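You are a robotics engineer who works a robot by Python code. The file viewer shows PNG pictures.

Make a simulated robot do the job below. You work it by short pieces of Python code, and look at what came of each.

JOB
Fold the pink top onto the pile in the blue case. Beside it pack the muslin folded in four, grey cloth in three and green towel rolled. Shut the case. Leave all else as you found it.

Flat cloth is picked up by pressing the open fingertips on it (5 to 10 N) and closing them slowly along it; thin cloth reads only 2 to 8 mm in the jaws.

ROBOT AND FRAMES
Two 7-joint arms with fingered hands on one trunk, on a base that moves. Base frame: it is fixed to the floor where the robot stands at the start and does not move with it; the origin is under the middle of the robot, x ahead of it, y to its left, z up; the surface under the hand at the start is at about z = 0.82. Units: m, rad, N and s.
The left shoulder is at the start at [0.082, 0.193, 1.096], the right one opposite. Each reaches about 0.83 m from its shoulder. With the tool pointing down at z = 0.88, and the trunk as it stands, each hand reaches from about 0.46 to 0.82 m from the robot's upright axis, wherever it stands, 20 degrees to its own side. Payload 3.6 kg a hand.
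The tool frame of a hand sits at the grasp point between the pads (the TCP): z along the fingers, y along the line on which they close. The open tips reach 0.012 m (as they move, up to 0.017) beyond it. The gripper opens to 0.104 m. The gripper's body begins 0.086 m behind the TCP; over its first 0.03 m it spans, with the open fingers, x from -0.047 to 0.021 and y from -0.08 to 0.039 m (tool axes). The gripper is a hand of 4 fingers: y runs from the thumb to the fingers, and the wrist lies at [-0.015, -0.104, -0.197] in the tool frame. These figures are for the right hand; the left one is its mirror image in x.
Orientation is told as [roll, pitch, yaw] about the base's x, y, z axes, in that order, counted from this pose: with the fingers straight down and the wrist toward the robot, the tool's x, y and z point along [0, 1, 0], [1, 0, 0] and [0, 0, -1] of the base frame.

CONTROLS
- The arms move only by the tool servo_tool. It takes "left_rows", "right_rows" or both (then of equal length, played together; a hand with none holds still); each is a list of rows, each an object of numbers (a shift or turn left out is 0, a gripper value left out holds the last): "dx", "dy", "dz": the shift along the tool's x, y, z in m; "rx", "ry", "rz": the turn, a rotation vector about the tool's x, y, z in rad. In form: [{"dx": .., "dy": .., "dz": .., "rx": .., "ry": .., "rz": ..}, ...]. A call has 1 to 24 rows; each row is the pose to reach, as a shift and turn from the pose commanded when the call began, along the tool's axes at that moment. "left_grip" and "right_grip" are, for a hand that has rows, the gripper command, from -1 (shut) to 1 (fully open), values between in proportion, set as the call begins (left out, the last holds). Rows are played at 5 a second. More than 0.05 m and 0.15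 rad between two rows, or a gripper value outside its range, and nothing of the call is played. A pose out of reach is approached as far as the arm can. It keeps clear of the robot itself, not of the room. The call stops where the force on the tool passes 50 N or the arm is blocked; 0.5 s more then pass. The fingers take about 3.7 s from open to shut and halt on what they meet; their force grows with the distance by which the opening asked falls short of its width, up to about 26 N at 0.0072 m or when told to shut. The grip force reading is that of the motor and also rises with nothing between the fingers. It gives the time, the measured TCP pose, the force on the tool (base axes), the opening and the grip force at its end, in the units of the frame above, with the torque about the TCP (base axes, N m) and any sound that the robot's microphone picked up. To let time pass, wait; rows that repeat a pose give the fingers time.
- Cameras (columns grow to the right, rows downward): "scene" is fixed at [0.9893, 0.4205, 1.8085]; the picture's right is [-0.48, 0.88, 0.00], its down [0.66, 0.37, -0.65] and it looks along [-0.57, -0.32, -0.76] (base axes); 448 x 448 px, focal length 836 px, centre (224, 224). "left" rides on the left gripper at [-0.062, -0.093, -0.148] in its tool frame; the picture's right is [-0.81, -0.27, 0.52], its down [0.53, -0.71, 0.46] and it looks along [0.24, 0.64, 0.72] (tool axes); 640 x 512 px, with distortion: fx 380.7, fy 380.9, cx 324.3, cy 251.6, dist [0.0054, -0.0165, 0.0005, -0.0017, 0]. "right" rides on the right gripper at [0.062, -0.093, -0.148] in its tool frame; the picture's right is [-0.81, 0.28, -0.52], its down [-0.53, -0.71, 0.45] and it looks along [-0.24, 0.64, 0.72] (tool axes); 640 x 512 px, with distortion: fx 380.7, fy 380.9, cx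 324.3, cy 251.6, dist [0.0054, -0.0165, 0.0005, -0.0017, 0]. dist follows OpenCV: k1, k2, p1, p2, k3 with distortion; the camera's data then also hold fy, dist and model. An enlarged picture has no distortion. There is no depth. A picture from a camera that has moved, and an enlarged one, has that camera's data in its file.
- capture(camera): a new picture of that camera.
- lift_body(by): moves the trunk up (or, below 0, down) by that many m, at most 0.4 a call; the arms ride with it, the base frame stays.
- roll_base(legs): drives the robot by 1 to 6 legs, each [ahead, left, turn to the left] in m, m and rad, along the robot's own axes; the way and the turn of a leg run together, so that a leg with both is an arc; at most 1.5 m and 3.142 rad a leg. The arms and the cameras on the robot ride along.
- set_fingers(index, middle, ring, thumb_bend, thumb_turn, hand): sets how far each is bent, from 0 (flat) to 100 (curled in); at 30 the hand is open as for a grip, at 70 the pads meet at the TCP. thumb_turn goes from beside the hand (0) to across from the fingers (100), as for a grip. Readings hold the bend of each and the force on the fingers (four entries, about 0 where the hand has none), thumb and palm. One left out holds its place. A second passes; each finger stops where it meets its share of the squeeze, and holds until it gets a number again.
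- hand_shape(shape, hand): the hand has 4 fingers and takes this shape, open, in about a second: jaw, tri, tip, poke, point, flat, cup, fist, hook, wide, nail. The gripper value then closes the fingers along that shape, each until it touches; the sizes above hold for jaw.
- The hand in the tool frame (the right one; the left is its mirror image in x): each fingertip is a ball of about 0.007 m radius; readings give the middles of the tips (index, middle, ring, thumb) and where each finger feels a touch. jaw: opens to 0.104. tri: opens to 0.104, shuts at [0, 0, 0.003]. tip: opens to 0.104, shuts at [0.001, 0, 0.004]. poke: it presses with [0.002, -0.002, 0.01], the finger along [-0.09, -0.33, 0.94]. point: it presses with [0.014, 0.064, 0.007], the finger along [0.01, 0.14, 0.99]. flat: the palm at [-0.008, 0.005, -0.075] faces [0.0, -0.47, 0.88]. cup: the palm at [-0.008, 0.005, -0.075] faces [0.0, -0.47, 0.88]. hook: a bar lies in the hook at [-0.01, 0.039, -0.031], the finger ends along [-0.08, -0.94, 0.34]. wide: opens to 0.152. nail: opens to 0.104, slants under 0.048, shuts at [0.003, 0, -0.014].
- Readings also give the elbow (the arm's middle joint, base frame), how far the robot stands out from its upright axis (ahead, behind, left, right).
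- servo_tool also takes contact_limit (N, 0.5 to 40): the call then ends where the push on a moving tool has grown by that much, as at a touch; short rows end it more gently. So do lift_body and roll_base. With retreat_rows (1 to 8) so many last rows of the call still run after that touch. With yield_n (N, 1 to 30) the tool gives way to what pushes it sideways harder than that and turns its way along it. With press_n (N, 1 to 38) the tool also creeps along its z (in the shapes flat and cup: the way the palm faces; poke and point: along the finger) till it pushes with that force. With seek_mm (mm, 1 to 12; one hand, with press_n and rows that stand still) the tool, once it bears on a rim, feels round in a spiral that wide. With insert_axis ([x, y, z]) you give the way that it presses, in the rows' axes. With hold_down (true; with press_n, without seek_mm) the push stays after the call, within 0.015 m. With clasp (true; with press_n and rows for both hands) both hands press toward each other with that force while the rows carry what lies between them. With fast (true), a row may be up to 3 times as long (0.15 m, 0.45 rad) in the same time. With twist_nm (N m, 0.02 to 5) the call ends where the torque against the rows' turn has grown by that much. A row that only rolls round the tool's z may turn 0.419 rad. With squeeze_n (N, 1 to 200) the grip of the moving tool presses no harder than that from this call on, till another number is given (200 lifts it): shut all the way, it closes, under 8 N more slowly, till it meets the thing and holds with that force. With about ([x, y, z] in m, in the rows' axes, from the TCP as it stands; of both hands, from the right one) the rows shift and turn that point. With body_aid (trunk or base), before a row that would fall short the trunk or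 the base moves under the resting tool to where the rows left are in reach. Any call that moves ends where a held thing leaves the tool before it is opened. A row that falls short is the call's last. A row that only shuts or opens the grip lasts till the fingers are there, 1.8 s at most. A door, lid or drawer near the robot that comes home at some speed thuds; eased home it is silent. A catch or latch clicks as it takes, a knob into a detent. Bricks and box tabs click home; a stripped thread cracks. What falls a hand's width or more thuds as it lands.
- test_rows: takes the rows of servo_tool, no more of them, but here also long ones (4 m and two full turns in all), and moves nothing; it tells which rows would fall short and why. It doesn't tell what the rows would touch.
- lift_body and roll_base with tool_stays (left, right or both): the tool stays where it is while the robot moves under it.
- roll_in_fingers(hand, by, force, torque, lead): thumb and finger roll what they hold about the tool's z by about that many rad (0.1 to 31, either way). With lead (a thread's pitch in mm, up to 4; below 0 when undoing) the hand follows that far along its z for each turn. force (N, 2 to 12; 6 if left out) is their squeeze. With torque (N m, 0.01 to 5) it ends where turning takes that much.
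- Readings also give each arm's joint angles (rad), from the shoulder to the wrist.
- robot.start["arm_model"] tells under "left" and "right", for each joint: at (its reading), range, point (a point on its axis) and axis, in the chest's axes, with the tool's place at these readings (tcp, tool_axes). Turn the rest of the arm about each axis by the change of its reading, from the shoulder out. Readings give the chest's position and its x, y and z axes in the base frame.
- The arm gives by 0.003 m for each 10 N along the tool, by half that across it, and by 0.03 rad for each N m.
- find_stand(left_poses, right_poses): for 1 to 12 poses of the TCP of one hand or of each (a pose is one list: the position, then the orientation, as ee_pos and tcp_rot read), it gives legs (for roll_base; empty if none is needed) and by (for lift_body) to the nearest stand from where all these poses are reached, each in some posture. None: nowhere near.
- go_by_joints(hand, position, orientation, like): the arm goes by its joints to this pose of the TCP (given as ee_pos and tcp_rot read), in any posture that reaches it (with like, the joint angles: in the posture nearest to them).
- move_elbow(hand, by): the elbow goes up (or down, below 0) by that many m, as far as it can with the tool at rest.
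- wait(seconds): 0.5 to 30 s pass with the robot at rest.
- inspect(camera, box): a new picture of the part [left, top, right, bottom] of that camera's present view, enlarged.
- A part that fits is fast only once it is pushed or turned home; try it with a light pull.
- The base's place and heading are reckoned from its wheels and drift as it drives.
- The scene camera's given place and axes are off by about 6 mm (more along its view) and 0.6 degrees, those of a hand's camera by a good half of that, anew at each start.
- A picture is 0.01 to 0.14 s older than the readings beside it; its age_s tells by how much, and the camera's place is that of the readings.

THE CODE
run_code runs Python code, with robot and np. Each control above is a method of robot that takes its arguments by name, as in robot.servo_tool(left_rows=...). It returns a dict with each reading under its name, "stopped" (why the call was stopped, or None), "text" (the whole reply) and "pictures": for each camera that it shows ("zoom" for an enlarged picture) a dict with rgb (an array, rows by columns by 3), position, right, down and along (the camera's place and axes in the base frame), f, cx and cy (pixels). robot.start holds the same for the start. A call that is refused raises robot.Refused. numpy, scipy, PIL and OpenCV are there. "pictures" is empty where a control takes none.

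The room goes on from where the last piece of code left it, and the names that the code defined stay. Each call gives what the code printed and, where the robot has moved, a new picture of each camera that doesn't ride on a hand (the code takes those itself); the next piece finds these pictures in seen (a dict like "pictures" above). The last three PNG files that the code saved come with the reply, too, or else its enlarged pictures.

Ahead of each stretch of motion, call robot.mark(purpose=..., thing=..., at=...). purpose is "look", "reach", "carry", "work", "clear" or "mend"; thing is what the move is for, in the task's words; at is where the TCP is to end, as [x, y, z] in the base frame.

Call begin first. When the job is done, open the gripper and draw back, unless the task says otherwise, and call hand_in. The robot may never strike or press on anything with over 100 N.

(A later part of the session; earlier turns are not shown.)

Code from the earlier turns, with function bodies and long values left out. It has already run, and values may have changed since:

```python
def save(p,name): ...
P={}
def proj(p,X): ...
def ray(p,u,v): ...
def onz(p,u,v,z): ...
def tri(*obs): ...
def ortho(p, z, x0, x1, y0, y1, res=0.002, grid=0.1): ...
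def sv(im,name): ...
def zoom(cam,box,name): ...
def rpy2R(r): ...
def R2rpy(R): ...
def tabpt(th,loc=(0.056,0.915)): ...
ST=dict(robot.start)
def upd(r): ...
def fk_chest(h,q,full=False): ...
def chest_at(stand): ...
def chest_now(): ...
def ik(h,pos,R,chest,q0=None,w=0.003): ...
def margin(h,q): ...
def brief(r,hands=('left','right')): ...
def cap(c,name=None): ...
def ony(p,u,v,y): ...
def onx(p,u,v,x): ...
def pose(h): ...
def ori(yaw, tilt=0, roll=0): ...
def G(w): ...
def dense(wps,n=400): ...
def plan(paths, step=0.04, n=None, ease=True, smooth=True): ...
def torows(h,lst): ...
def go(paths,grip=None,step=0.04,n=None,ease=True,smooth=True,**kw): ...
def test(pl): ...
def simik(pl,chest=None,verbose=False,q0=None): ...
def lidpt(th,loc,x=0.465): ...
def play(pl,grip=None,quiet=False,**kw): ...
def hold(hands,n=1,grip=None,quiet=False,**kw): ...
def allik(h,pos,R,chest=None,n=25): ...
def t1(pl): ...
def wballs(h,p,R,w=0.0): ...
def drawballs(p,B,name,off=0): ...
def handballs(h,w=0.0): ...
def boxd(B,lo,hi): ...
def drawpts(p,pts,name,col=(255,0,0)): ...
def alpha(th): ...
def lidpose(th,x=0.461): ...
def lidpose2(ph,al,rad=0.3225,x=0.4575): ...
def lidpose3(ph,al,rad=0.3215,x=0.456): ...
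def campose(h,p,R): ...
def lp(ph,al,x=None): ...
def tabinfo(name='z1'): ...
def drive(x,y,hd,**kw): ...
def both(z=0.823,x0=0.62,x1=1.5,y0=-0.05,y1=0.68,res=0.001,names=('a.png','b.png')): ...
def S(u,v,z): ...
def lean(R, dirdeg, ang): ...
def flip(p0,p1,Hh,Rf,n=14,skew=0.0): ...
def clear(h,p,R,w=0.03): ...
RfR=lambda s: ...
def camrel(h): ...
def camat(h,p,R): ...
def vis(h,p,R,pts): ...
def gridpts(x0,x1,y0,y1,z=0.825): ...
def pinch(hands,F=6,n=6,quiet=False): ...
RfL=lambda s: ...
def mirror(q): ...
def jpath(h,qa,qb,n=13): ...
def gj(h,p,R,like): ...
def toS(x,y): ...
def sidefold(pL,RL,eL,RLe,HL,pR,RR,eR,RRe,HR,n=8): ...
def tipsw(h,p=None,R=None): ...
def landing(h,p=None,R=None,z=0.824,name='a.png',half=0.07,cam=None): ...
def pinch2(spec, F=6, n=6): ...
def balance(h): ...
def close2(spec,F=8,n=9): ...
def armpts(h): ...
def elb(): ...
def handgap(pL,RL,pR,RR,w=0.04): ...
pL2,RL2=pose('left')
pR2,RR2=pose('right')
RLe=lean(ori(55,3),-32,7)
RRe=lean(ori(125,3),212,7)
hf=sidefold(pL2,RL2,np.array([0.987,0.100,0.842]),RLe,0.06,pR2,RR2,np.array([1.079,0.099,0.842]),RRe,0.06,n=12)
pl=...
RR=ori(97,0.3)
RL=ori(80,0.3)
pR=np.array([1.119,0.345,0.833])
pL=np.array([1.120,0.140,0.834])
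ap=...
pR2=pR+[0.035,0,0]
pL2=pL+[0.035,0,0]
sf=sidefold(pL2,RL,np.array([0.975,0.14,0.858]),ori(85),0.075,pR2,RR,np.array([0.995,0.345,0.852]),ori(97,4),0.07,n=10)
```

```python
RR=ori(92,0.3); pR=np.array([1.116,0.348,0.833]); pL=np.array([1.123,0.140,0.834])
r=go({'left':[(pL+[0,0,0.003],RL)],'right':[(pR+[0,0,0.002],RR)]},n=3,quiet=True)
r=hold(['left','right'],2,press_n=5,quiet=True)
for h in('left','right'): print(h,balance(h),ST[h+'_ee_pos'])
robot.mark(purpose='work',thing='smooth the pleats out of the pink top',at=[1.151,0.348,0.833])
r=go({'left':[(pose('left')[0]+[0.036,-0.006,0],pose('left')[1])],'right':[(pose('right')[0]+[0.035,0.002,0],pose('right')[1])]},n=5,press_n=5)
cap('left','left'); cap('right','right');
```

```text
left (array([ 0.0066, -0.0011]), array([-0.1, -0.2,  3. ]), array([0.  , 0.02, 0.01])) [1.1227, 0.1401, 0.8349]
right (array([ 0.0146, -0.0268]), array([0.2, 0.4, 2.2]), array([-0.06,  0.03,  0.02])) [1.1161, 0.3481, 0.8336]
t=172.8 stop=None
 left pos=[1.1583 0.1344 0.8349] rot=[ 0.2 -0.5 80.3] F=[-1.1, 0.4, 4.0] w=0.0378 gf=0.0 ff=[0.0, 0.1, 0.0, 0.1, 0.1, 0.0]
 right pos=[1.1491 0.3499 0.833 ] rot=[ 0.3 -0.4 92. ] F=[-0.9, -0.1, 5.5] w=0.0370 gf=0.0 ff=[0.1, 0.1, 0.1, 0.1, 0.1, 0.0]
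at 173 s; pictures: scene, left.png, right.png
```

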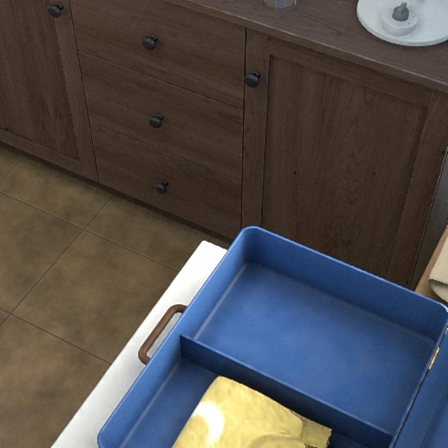

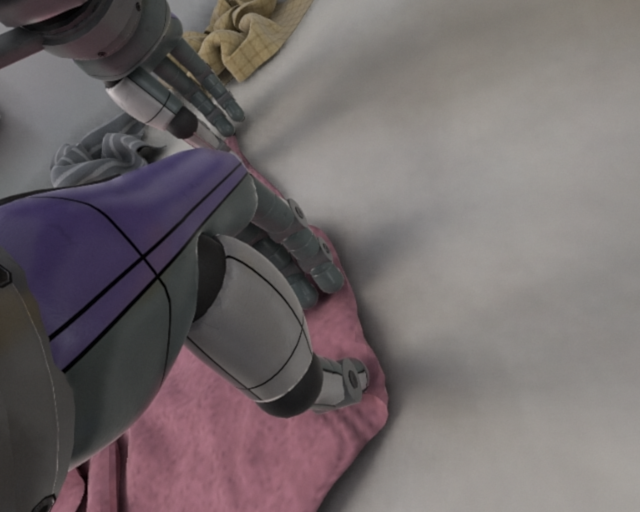

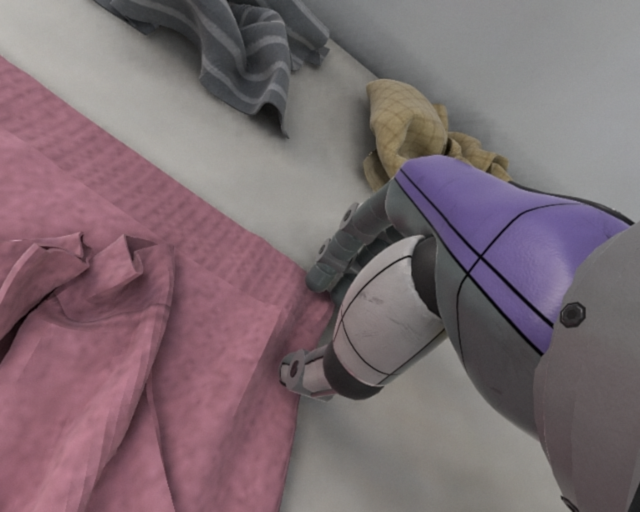

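```python
r=upd(robot.servo_tool(left_rows=[{'rx':0.0}]*2,right_rows=[{'rx':0.015}]*2,press_n=8))
for h in('left','right'): print(h,balance(h))
r=close2({'left':0.020,'right':-0.020})
pL2,RL2=pose('left'); pR2,RR2=pose('right')
sf=sidefold(pL2,RL2,np.array([0.965,pL2[1]+0.004,0.858]),ori(88),0.075,pR2,RR2,np.array([0.985,pR2[1]+0.001,0.852]),ori(92,4),0.068,n=10)
robot.mark(purpose='work',thing='fold the pink top lengthwise',at=[0.985,0.33,0.852])
r=play({h:sf[h][:5] for h in sf}); elb()
cap('left','left'); cap('right','right');
```

```text
left (array([0.0052, 0.0049]), array([0.2, 1.7, 7. ]), array([ 0.04,  0.03, -0.02]))
right (array([0.0114, 0.0123]), array([-0.9, -0.5,  5.9]), array([0.07, 0.07, 0.03]))
t=176.4 stop=None
 left pos=[1.163  0.1532 0.8334] rot=[ 0.1 -0.5 80.2] F=[0.0, 0.0, 7.9] w=0.0046 gf=25.9 ff=[0.1, 0.1, 0.0, 0.1, 0.0, 0.0]
 right pos=[1.1517 0.3301 0.8334] rot=[ 0.2  0.2 91.9] F=[1.4, -0.9, 8.8] w=0.0000 gf=26.6 ff=[0.0, 0.1, 0.0, 0.0, 0.0, 0.0]
t=178.0 stop=None
 left pos=[1.0631 0.1554 0.9179] rot=[ 0.  -0.1 84.3] F=[0.2, 0.1, 0.1] w=0.0015 gf=26.1 ff=[0.1, 0.0, 0.1, 0.1, 0.0, 0.0]
 right pos=[1.0683 0.3313 0.9067] rot=[ 0.  -1.3 91.9] F=[0.0, 0.0, 0.7] w=0.0000 gf=26.2 ff=[0.0, 0.0, 0.0, 0.0, 0.0, 0.0]
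  !! right off by 0.004
elbows [0.748, 0.049, 1.122] [1.322, 0.054, 1.103]
at 178 s; pictures: scene, left.png, right.png
```

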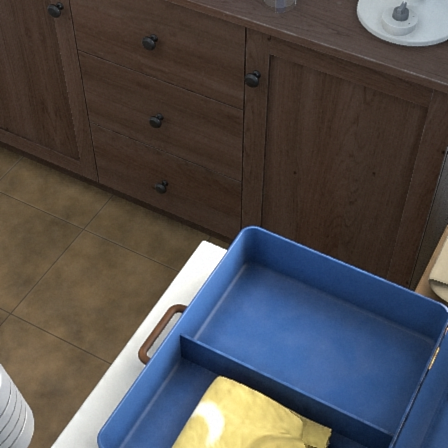

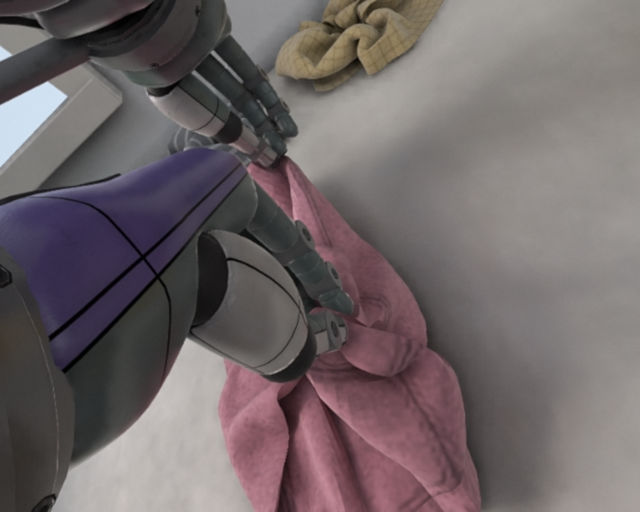

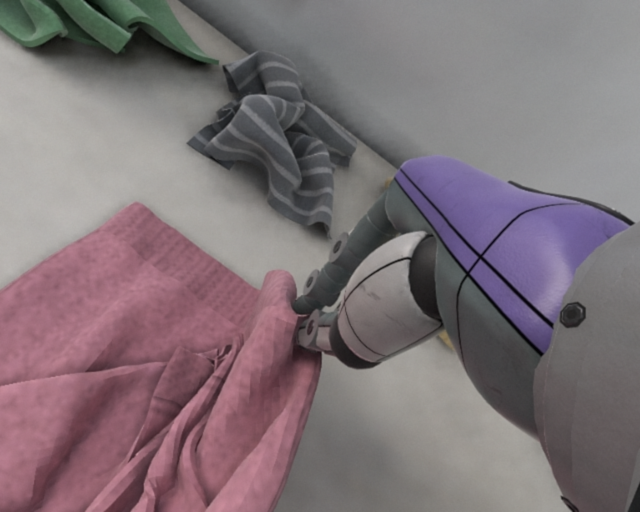

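```python
r=play({h:sf[h][5:] for h in sf}); elb()
cap('left','left'); cap('right','right');
sv(np.hstack([ortho(P['left'],0.835,0.86,1.21,0.02,0.44,0.0007,0.05),ortho(P['right'],0.835,0.86,1.21,0.02,0.44,0.0007,0.05)]),'a.png')
```

```text
t=180.1 stop=None
 left pos=[0.9649 0.1573 0.8575] rot=[ 0.3  0.  87.8] F=[0.6, 0.6, 0.8] w=0.0011 gf=26.0 ff=[0.0, 0.0, 0.1, 0.1, 0.0, 0.2]
 right pos=[0.9849 0.3303 0.8521] rot=[ 0.  -4.1 92. ] F=[0.0, -0.1, 1.0] w=0.0000 gf=25.9 ff=[0.0, 0.0, 0.0, 0.1, 0.0, 0.1]
elbows [0.662, 0.012, 1.082] [1.254, 0.071, 1.076]
at 181 s; pictures: scene, left.png, right.png, a.png
```

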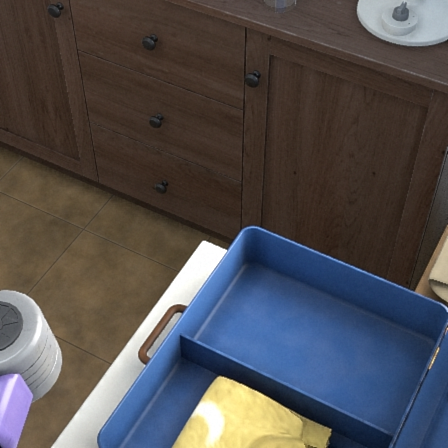

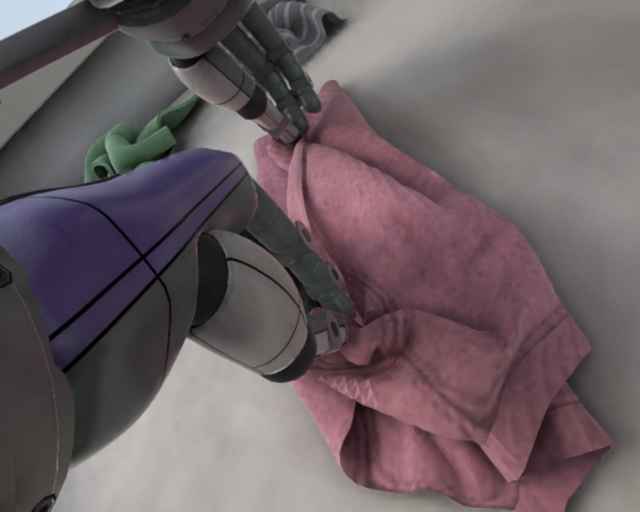

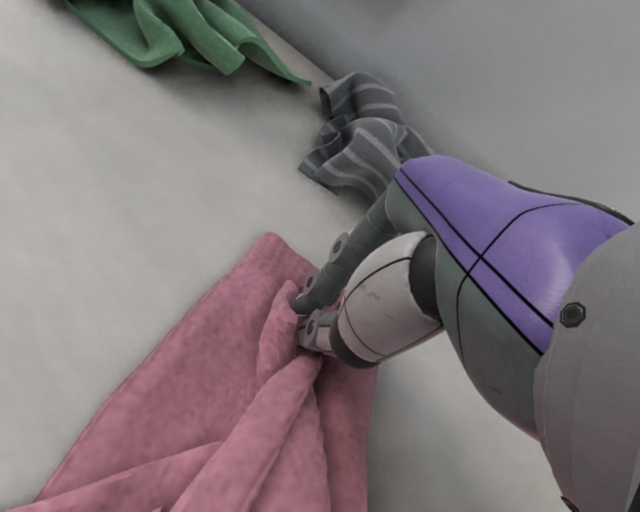

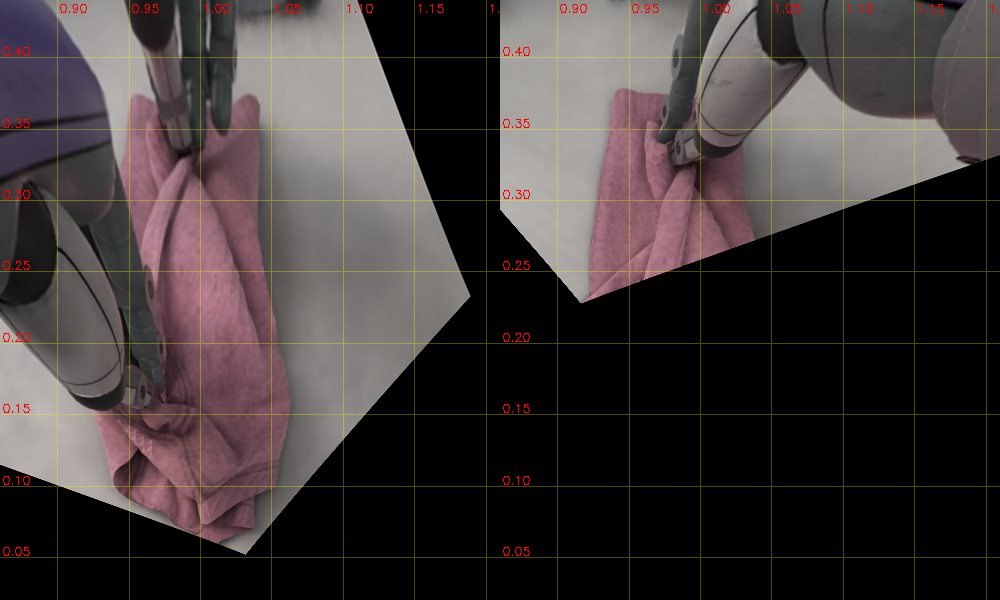

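```python
r=go({'left':[([0.968,0.157,0.842],ori(88,1))],'right':[([0.998,0.331,0.838],ori(92,-1))]},n=3)
r=hold(['left','right'],2,press_n=3); 
a={'left_rows':[{'dy':-0.021*min(1,(i+1)/7)} for i in range(8)],'right_rows':[{'dy':0.021*min(1,(i+1)/7)} for i in range(8)]}
r=upd(robot.servo_tool(**a,left_grip=G(0.04),right_grip=G(0.04),press_n=3)); brief(r)
cap('left','left'); cap('right','right');
```

```text
t=184.2 stop=None
 left pos=[0.9684 0.1573 0.8431] rot=[ 0.  -0.8 88.3] F=[0.3, 1.0, 1.9] w=0.0011 gf=26.6 ff=[0.0, 0.1, 0.0, 0.0, 0.1, 0.1]
 right pos=[0.9977 0.3314 0.8388] rot=[ 0.2  0.9 92.2] F=[-0.8, -0.7, 2.5] w=0.0000 gf=26.1 ff=[0.0, 0.0, 0.0, 0.0, 0.0, 0.0]
t=184.9 stop=None
 left pos=[0.9683 0.1572 0.8427] rot=[ 0.  -0.8 88.3] F=[0.4, 1.1, 2.0] w=0.0011 gf=26.1 ff=[0.1, 0.0, 0.0, 0.0, 0.1, 0.1]
 right pos=[0.9977 0.3312 0.8387] rot=[ 0.2  0.9 92.2] F=[-0.7, -0.4, 2.7] w=0.0000 gf=25.6 ff=[0.0, 0.0, 0.0, 0.1, 0.1, 0.0]
t=187.1 stop=None
 left pos=[0.9676 0.1365 0.8398] rot=[ 0.  -0.8 88.3] F=[-0.1, 1.2, 1.0] w=0.0312 gf=0.9 ff=[0.1, 0.0, 0.0, 0.1, 0.1, 0.0]
 right pos=[0.997  0.3526 0.8357] rot=[ 0.2  0.9 92.2] F=[-0.1, 0.2, 1.6] w=0.0196 gf=2.3 ff=[0.1, 0.1, 0.0, 0.1, 0.0, 0.0]
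at 188 s; pictures: scene, left.png, right.png
```

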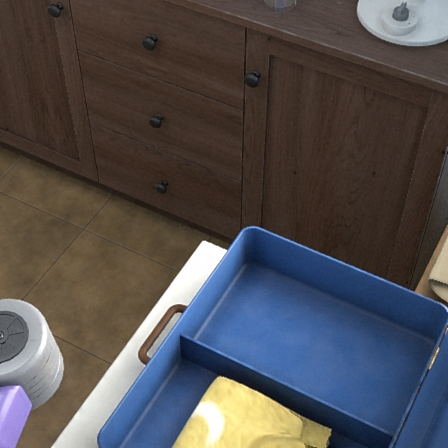

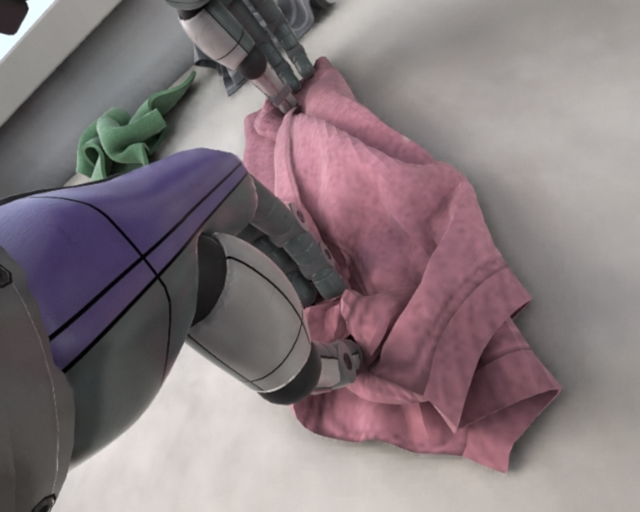

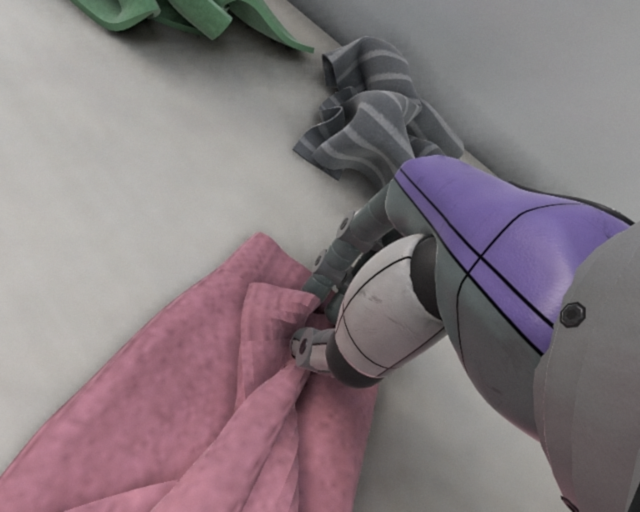

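```python
robot.mark(purpose='clear',thing='the pink top',at=[0.88,0.12,0.98])
pl={'right':[(np.array(p),ori(92,-1)) for p in [[0.985,0.354,0.838],[0.968,0.356,0.839],[0.95,0.357,0.842],[0.94,0.357,0.86],[0.945,0.355,0.895]]],
    'left':[(np.array(p),ori(88,1)) for p in [[0.968,0.136,0.841],[0.968,0.136,0.841],[0.965,0.135,0.846],[0.955,0.133,0.868],[0.945,0.13,0.90]]]}
r=play(pl,quiet=True)
pl=plan({'left':[([0.90,0.11,0.96],ori(65,-4)),([0.86,0.10,0.98],ori(52,-8))],'right':[([1.05,0.27,0.97],ori(110,-3)),([1.14,0.12,0.98],ori(128,-8))]}); print(t1(pl))
r=play(pl); elb()
cap('left','left'); cap('right','right');
sv(np.hstack([ortho(P['left'],0.833,0.84,1.19,0.02,0.44,0.0007,0.05),ortho(P['right'],0.833,0.84,1.19,0.02,0.44,0.0007,0.05)]),'a.png')
```

```text
['every row is in reach']
t=191.8 stop=None
 left pos=[0.86   0.0996 0.9794] rot=[ 0.2  8.  51.9] F=[0.2, 0.4, 0.1] w=0.0385 gf=0.0 ff=[0.0, 0.1, 0.1, 0.0, 0.0, 0.1]
 right pos=[1.1385 0.1192 0.9813] rot=[ -0.5   8.1 127.4] F=[-0.1, -0.2, 0.2] w=0.0407 gf=0.0 ff=[0.0, 0.0, 0.0, 0.0, 0.0, 0.1]
elbows [0.57, -0.1, 1.101] [1.454, -0.028, 1.106]
at 192 s; pictures: scene, left.png, right.png, a.png
```

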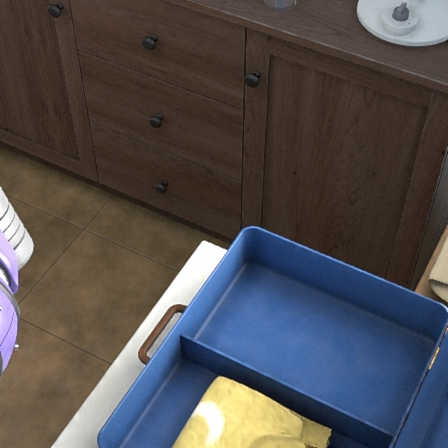

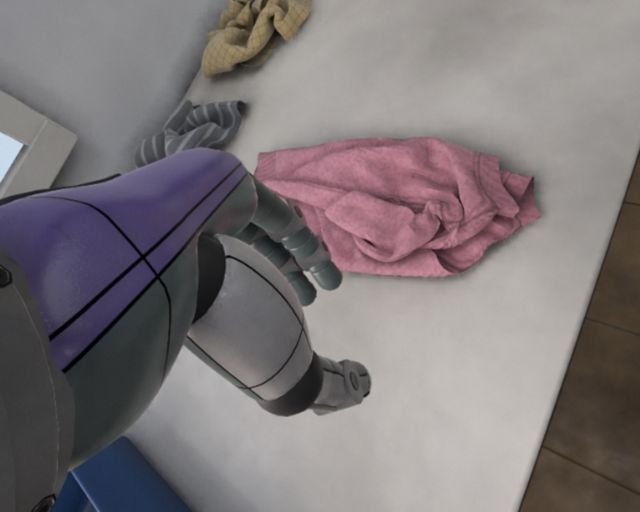

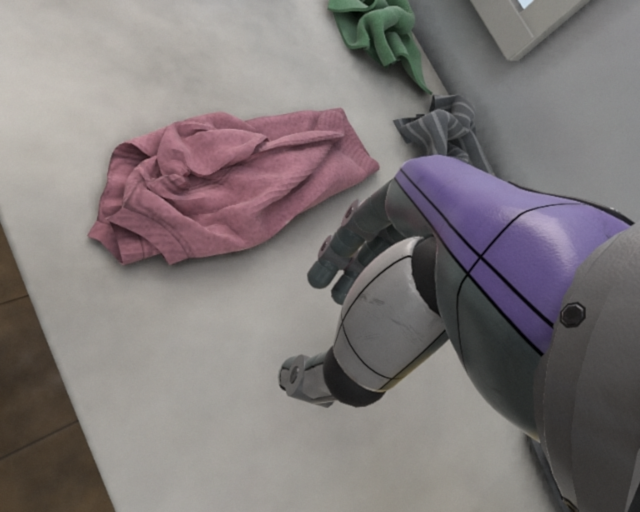

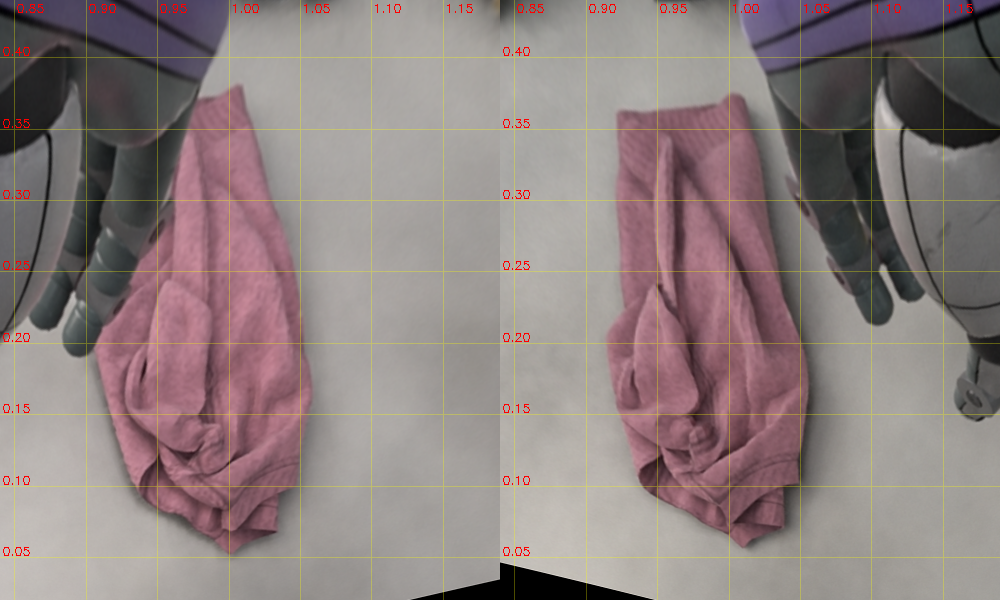

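```python
a=zoom('right',[70,70,400,300],'z1'); b=zoom('left',[240,90,560,320],'z2')
```

```text
at 192 s; pictures: z1.png, z2.png
```

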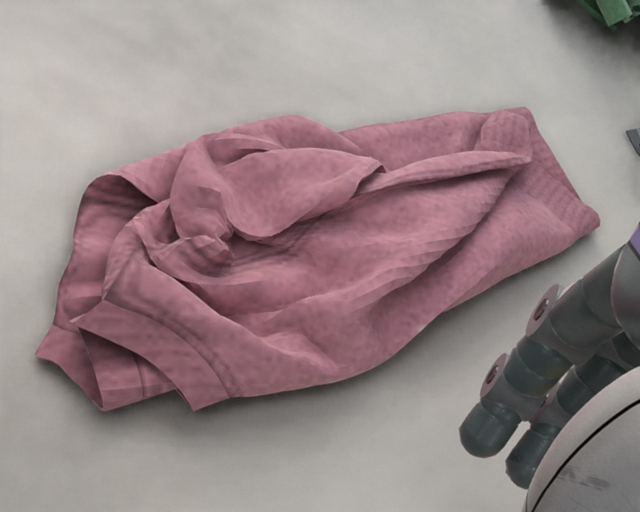

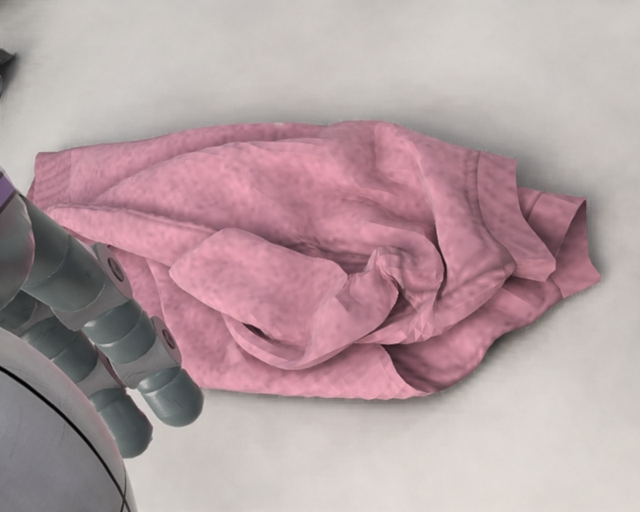

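```python
print(tri((a,529,158),(b,52,212)))
print(tri((a,384,168),(b,170,270)))
print(tri((a,232,255),(b,378,250)))
print(tri((a,72,322),(b,555,272)),tri((a,37,355),(b,600,280)),tri((a,598,224),(b,37,153)))
sv(np.hstack([ortho(b,0.845,0.87,1.09,0.03,0.40,0.0005,0.02),ortho(a,0.845,0.87,1.09,0.03,0.40,0.0005,0.02)]),'a.png')
```

```text
(array([0.9669, 0.3265, 0.8486]), [array([-0.6,  0.4]), array([-0.7, -0.3])])
(array([0.9554, 0.2372, 0.8398]), [array([ 0.7, -0.4]), array([0.8, 0.3])])
(array([0.9894, 0.1389, 0.8419]), [array([-3.9,  1.6]), array([-4. , -1.3])])
(array([1.0002, 0.0706, 0.8321]), [array([-6.3,  2.1]), array([-6.4, -1.4])]) (array([1.0057, 0.0563, 0.8206]), [array([-6.7,  2.2]), array([-6.8, -1.4])]) (array([1.008 , 0.378 , 0.8311]), [array([ 4. , -2.6]), array([4.3, 2.1])])
at 192 s; pictures: a.png
```

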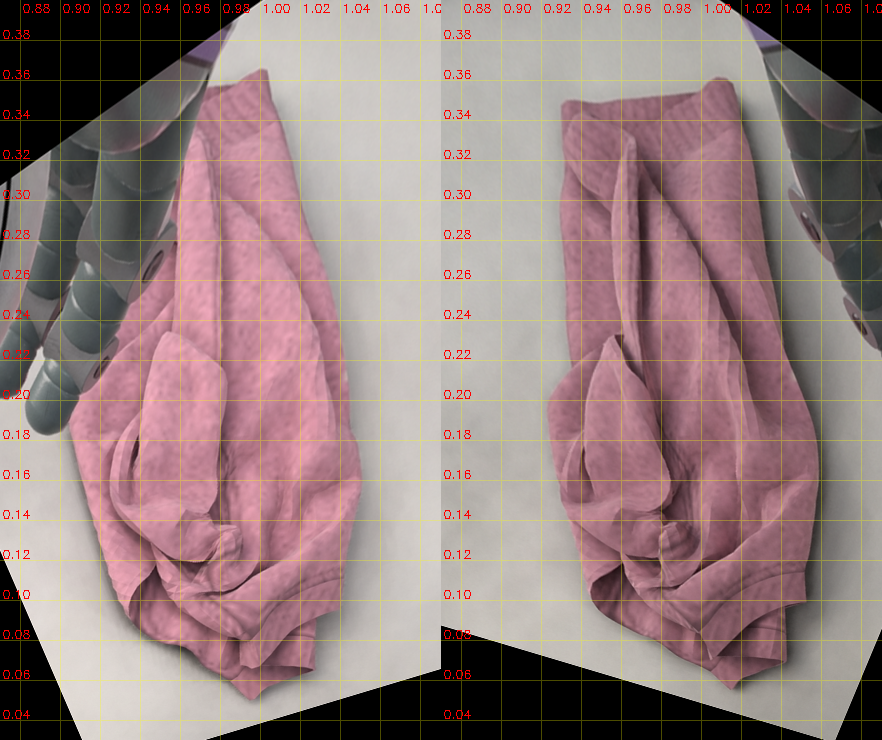

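```python
RR=ori(165); RL=ori(12)
pR=np.array([0.966,0.312,0.841]); pL=np.array([0.960,0.168,0.842])
ap=plan({'right':[([1.02,0.28,0.94],ori(155,-3)),(pR+[0,0,0.04],RR),(pR,RR)],'left':[([0.93,0.15,0.93],ori(22,-3)),(pL+[0,0,0.04],RL),(pL,RL)]})
sf=sidefold(pL,RL,np.array([1.17,0.165,0.85]),ori(20),0.06,pR,RR,np.array([1.16,0.335,0.85]),ori(160),0.055,n=10)
tt=t1({h:ap[h][::2]+[ap[h][-1]]+sf[h] for h in ap}); print(tt,min(handgap(*x,*y,0.05) for x,y in zip(ap['left']+sf['left'],ap['right']+sf['right'])))
if tt==['every row is in reach']:
    robot.mark(purpose='mend',thing='open the pink top flat again',at=[1.16,0.335,0.85])
    r=play(ap,grip={'left':G(0.05),'right':G(0.034)}); elb()
    r=hold(['left','right'],2,grip=-1)
    r=play({h:sf[h][:5] for h in sf}); elb()
    cap('left','left'); cap('right','right');
```

```text
['every row is in reach'] 0.064
t=194.4 stop=None
 right pos=[0.9645 0.3106 0.8407] rot=[  0.5   0.  165.2] F=[-0.1, 0.5, 0.9] w=0.0343 gf=0.2 ff=[0.0, 0.0, 0.0, 0.1, 0.1, 0.0]
 left pos=[0.9601 0.1689 0.8424] rot=[ 0.  -0.4 12.2] F=[0.1, 0.7, 0.6] w=0.0477 gf=0.0 ff=[0.1, 0.0, 0.0, 0.1, 0.0, 0.0]
elbows [0.626, -0.017, 1.034] [1.246, 0.071, 1.017]
t=197.4 stop=None
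 left pos=[0.96   0.169  0.8426] rot=[ 0.  -0.3 12.2] F=[0.2, 1.5, 0.9] w=0.0000 gf=26.3 ff=[0.1, 0.0, 0.1, 0.0, 0.0, 0.0]
 right pos=[0.9646 0.3105 0.8409] rot=[  0.5   0.  165.2] F=[0.0, -0.1, 0.3] w=0.0000 gf=26.1 ff=[0.0, 0.0, 0.0, 0.0, 0.0, 0.0]
t=198.9 stop=None
 left pos=[1.0658 0.1674 0.9066] rot=[ 0.1  0.2 16.1] F=[0.4, 3.4, 0.8] w=0.0000 gf=26.1 ff=[0.0, 0.0, 0.0, 0.1, 0.0, 0.1]
 right pos=[1.0636 0.3228 0.9003] rot=[ -0.1   0.1 162.7] F=[0.0, -2.9, 0.0] w=0.0000 gf=25.6 ff=[0.1, 0.0, 0.0, 0.1, 0.0, 0.0]
elbows [0.699, 0.036, 1.074] [1.314, 0.062, 1.044]
at 199 s; pictures: scene, left.png, right.png
```

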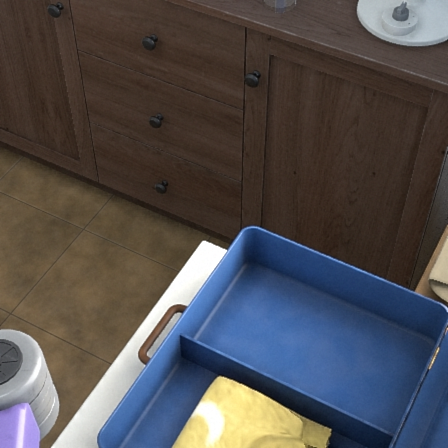

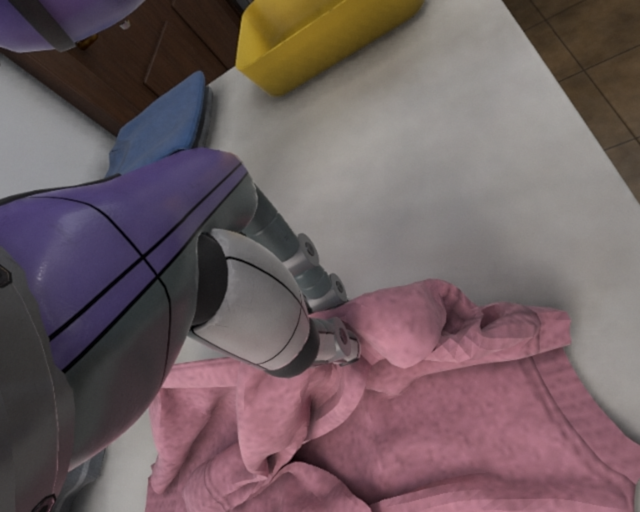

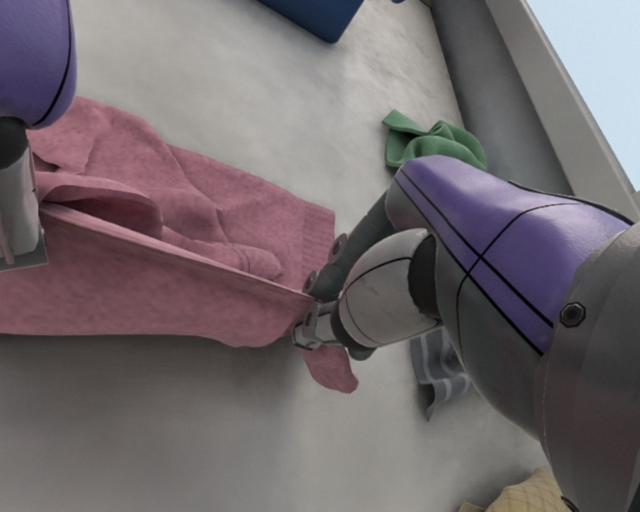

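```python
pl=plan({'left':[([1.13,0.167,0.885],ori(18)),([1.178,0.167,0.846],ori(20))],'right':[([1.12,0.316,0.878],ori(161)),([1.158,0.314,0.842],ori(160))]},step=0.03)
r=play(pl); elb()
r=go({'left':[([1.188,0.168,0.845],ori(20))],'right':[([1.170,0.312,0.841],ori(160))]},grip={'left':G(0.034),'right':G(0.034)},n=6,ease=False,quiet=True)
pl=plan({'left':[([1.192,0.168,0.895],ori(20)),([1.05,0.14,0.97],ori(40,-3)),([0.88,0.12,0.99],ori(55,-8))],'right':[([1.18,0.312,0.885],ori(160)),([1.24,0.25,0.97],ori(145,-3)),([1.24,0.13,1.0],ori(128,-8))]}); print(t1(pl),min(handgap(*x,*y,0.04) for x,y in zip(pl['left'],pl['right'])))
r=play(pl); elb()
cap('left','left'); cap('right','right');
sv(np.hstack([ortho(P['left'],0.828,0.86,1.26,0.02,0.44,0.0007,0.05),ortho(P['right'],0.828,0.86,1.26,0.02,0.44,0.0007,0.05)]),'a.png')
```

```text
t=201.3 stop=None
 left pos=[1.1779 0.1654 0.8444] rot=[-0.2  0.  19.8] F=[0.0, 1.4, 0.9] w=0.0000 gf=25.9 ff=[0.1, 0.0, 0.0, 0.0, 0.1, 0.0]
 right pos=[1.1581 0.3144 0.8416] rot=[  0.   -0.4 159.7] F=[-0.1, -1.2, 0.3] w=0.0000 gf=26.2 ff=[0.0, 0.0, 0.0, 0.1, 0.0, 0.1]
elbows [0.795, 0.069, 1.056] [1.383, 0.03, 1.006]
['every row is in reach'] 0.044
t=205.7 stop=None
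 left pos=[0.8795 0.1198 0.9898] rot=[-0.2  7.9 55. ] F=[0.3, 0.2, 0.5] w=0.0350 gf=0.1 ff=[0.0, 0.0, 0.0, 0.0, 0.0, 0.1]
 right pos=[1.2402 0.1302 1.0005] rot=[ -0.1   7.8 128. ] F=[0.2, 0.2, 0.1] w=0.0352 gf=0.1 ff=[0.0, 0.1, 0.1, 0.1, 0.0, 0.0]
elbows [0.5861, -0.079, 1.119] [1.501, -0.086, 1.085]
at 206 s; pictures: scene, left.png, right.png, a.png
```

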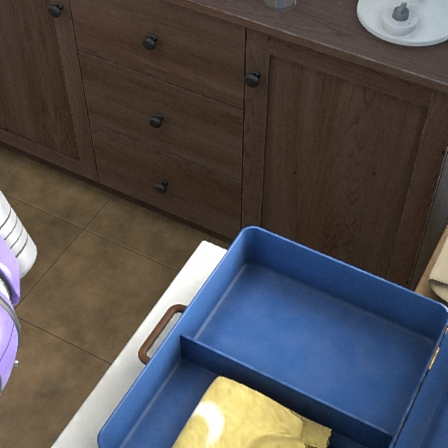

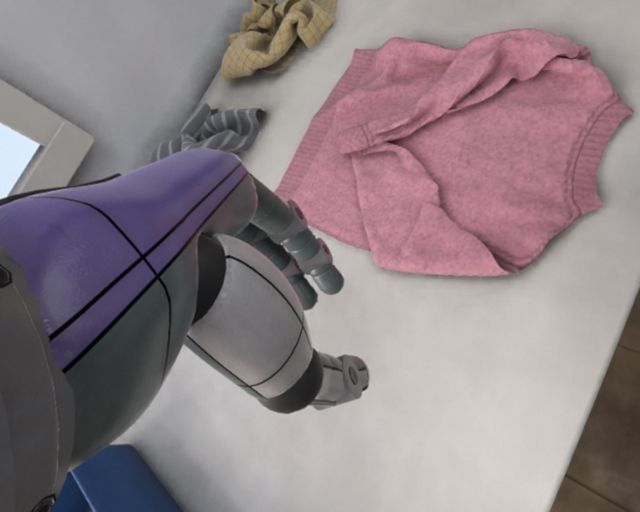

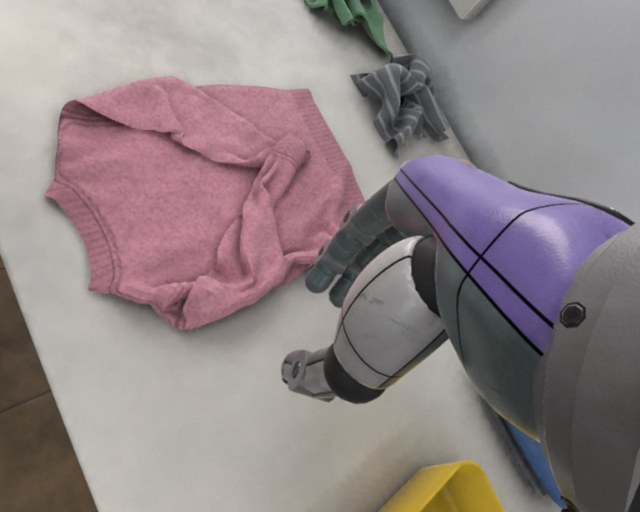

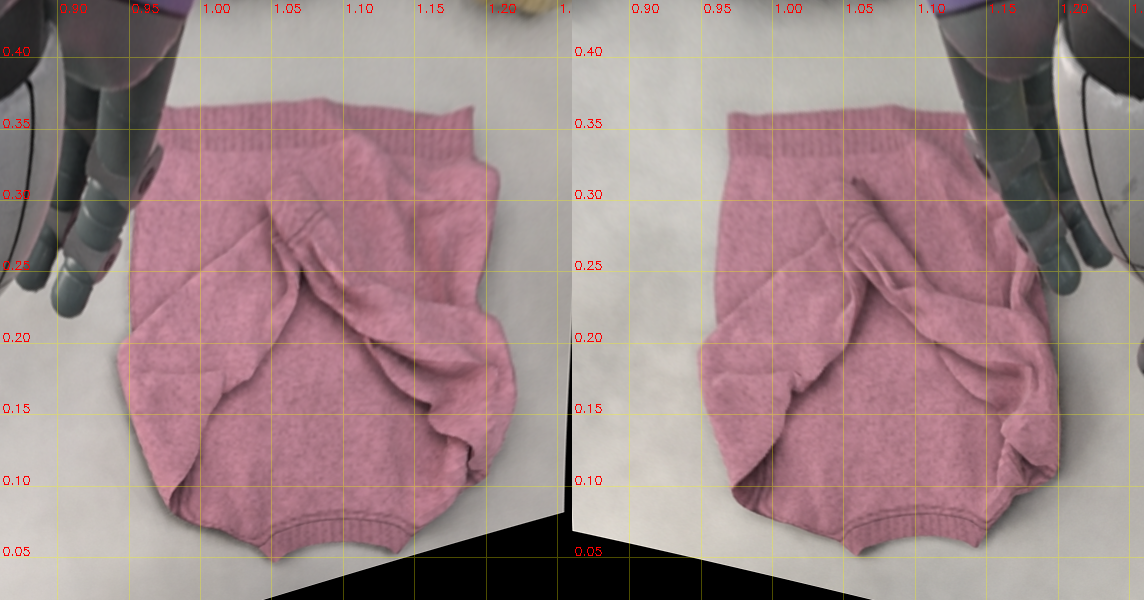

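```python
a=zoom('right',[130,140,380,340],'z1'); b=zoom('left',[330,10,610,190],'z2')
sv(np.hstack([ortho(b,0.838,1.02,1.25,0.05,0.39,0.0005,0.02),ortho(a,0.838,1.02,1.25,0.05,0.39,0.0005,0.02)]),'a.png')
```

```text
at 206 s; pictures: z1.png, z2.png, a.png
```

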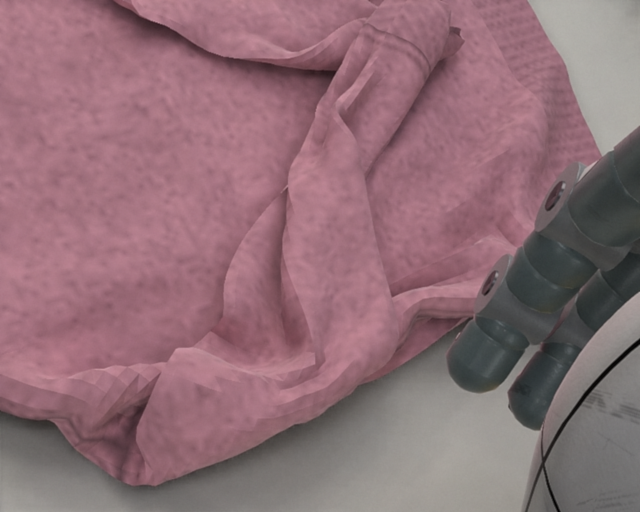

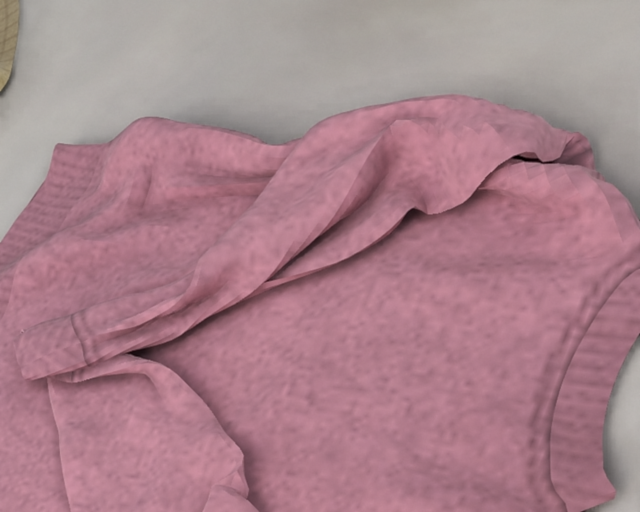

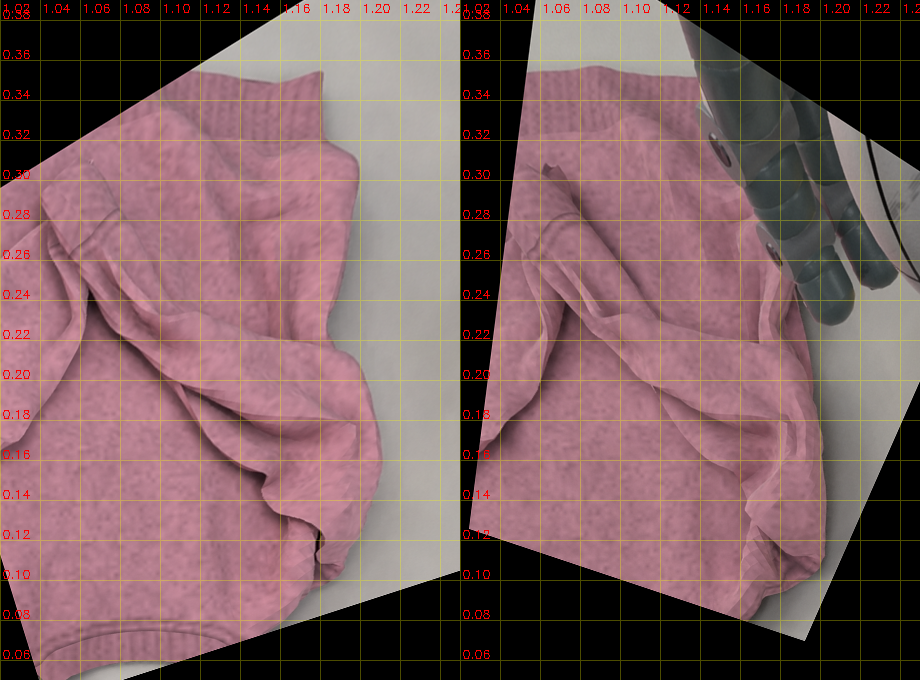

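```python
print(tri((a,338,104),(b,193,277)),tri((a,365,25),(b,88,362)),tri((a,288,186),(b,262,286)))
pR=np.array([1.086,0.250,0.8355])
for yaw in [35,50,65]:
    pl=plan({'right':[([1.12,0.22,0.93],ori(yaw+15)),(pR+[0,0,0.035],ori(yaw)),(pR,ori(yaw)),([1.2,0.25,0.98],ori(yaw+30)),([1.32,0.26,0.92],ori(120))]}); print(yaw,t1(pl)); simik(pl)
```

```text
(array([1.0957, 0.2213, 0.8561]), [array([-1.4,  0.7]), array([-1.3, -0.6])]) (array([1.0548, 0.2612, 0.8396]), [array([ 0.6, -0.4]), array([0.6, 0.2])]) (array([1.1131, 0.202 , 0.8304]), [array([ 1. , -0.4]), array([0.8, 0.3])])
35 ['every row is in reach']
right max err 0.000 at 27/29 q end [ 2.2   1.13 -1.37  1.65  1.59 -1.13 -0.  ] elbow [ 1.5  -0.08  1.06]
50 ['every row is in reach']
right max err 0.000 at 23/25 q end [ 2.18  1.13 -1.34  1.65  1.58 -1.14  0.  ] elbow [ 1.5  -0.08  1.05]
65 ['every row is in reach']
right max err 0.000 at 19/21 q end [ 2.16  1.12 -1.32  1.65  1.58 -1.15  0.  ] elbow [ 1.5  -0.08  1.05]
at 206 s; pictures: scene
```

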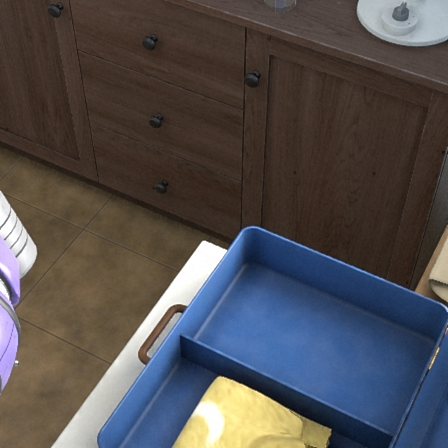

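```python
pR=np.array([1.075,0.263,0.8385]); RR=ori(48)
robot.mark(purpose='reach',thing='right sleeve of the pink top',at=[float(x) for x in pR])
r=go({'right':[([1.12,0.22,0.93],ori(68)),(pR+[0,0,0.035],RR),(pR,RR)]},grip={'right':G(0.04)}); elb()
r=hold(['right'],2,grip=-1)
robot.mark(purpose='work',thing='lay out the right sleeve of the pink top',at=[1.33,0.27,0.90])
r=go({'right':[([1.10,0.255,0.89],ori(52)),([1.17,0.25,0.95],ori(75))]},step=0.035); elb()
cap('left','left'); cap('right','right');
```

```text
t=208.8 stop=None
 right pos=[1.0747 0.2622 0.8369] rot=[-0.2  0.4 48. ] F=[0.4, 0.2, 0.5] w=0.0400 gf=0.0 ff=[0.1, 0.0, 0.0, 0.0, 0.0, 0.0]
elbows [0.587, -0.078, 1.119] [1.284, 0.068, 1.061]
t=211.2 stop=None
 right pos=[1.075  0.262  0.8376] rot=[-0.2  0.4 48. ] F=[0.7, 0.3, 1.0] w=0.0000 gf=25.2 ff=[0.0, 0.0, 0.0, 0.1, 0.1, 0.0]
t=213.1 stop=None
 right pos=[1.1695 0.2502 0.9506] rot=[-0.1 -0.2 74.9] F=[-0.2, 0.2, 0.2] w=0.0000 gf=25.8 ff=[0.0, 0.0, 0.0, 0.0, 0.0, 0.0]
elbows [0.587, -0.078, 1.119] [1.41, 0.01, 1.107]
at 213 s; pictures: scene, left.png, right.png
```

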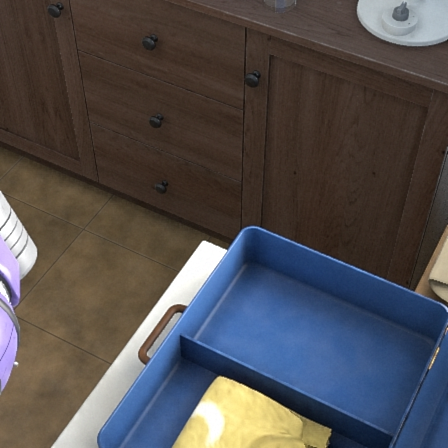

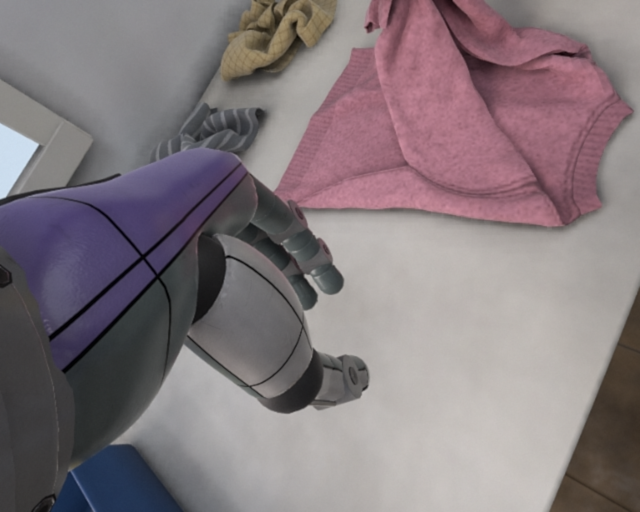

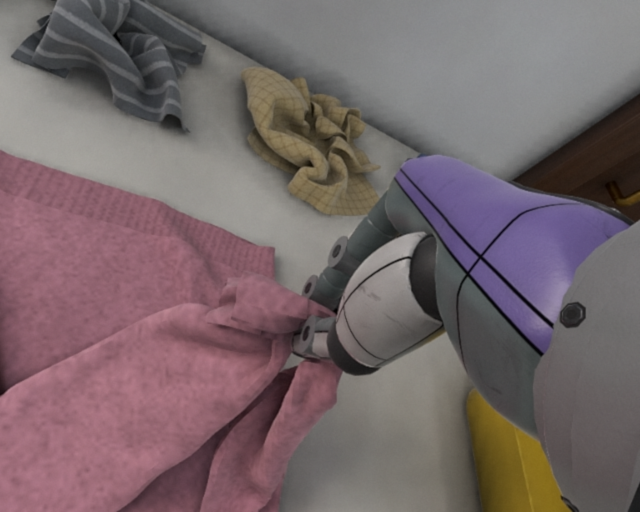

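```python
sv(np.hstack([ortho(P['left'],0.826,0.9,1.3,0.02,0.44,0.0007,0.05),ortho(P['right'],0.826,0.9,1.3,0.02,0.44,0.0007,0.05)]),'a.png')
a=zoom('left',[260,0,640,290],'z1'); b=zoom('right',[100,220,400,480],'z2')
```

```text
at 213 s; pictures: a.png, z1.png, z2.png
```

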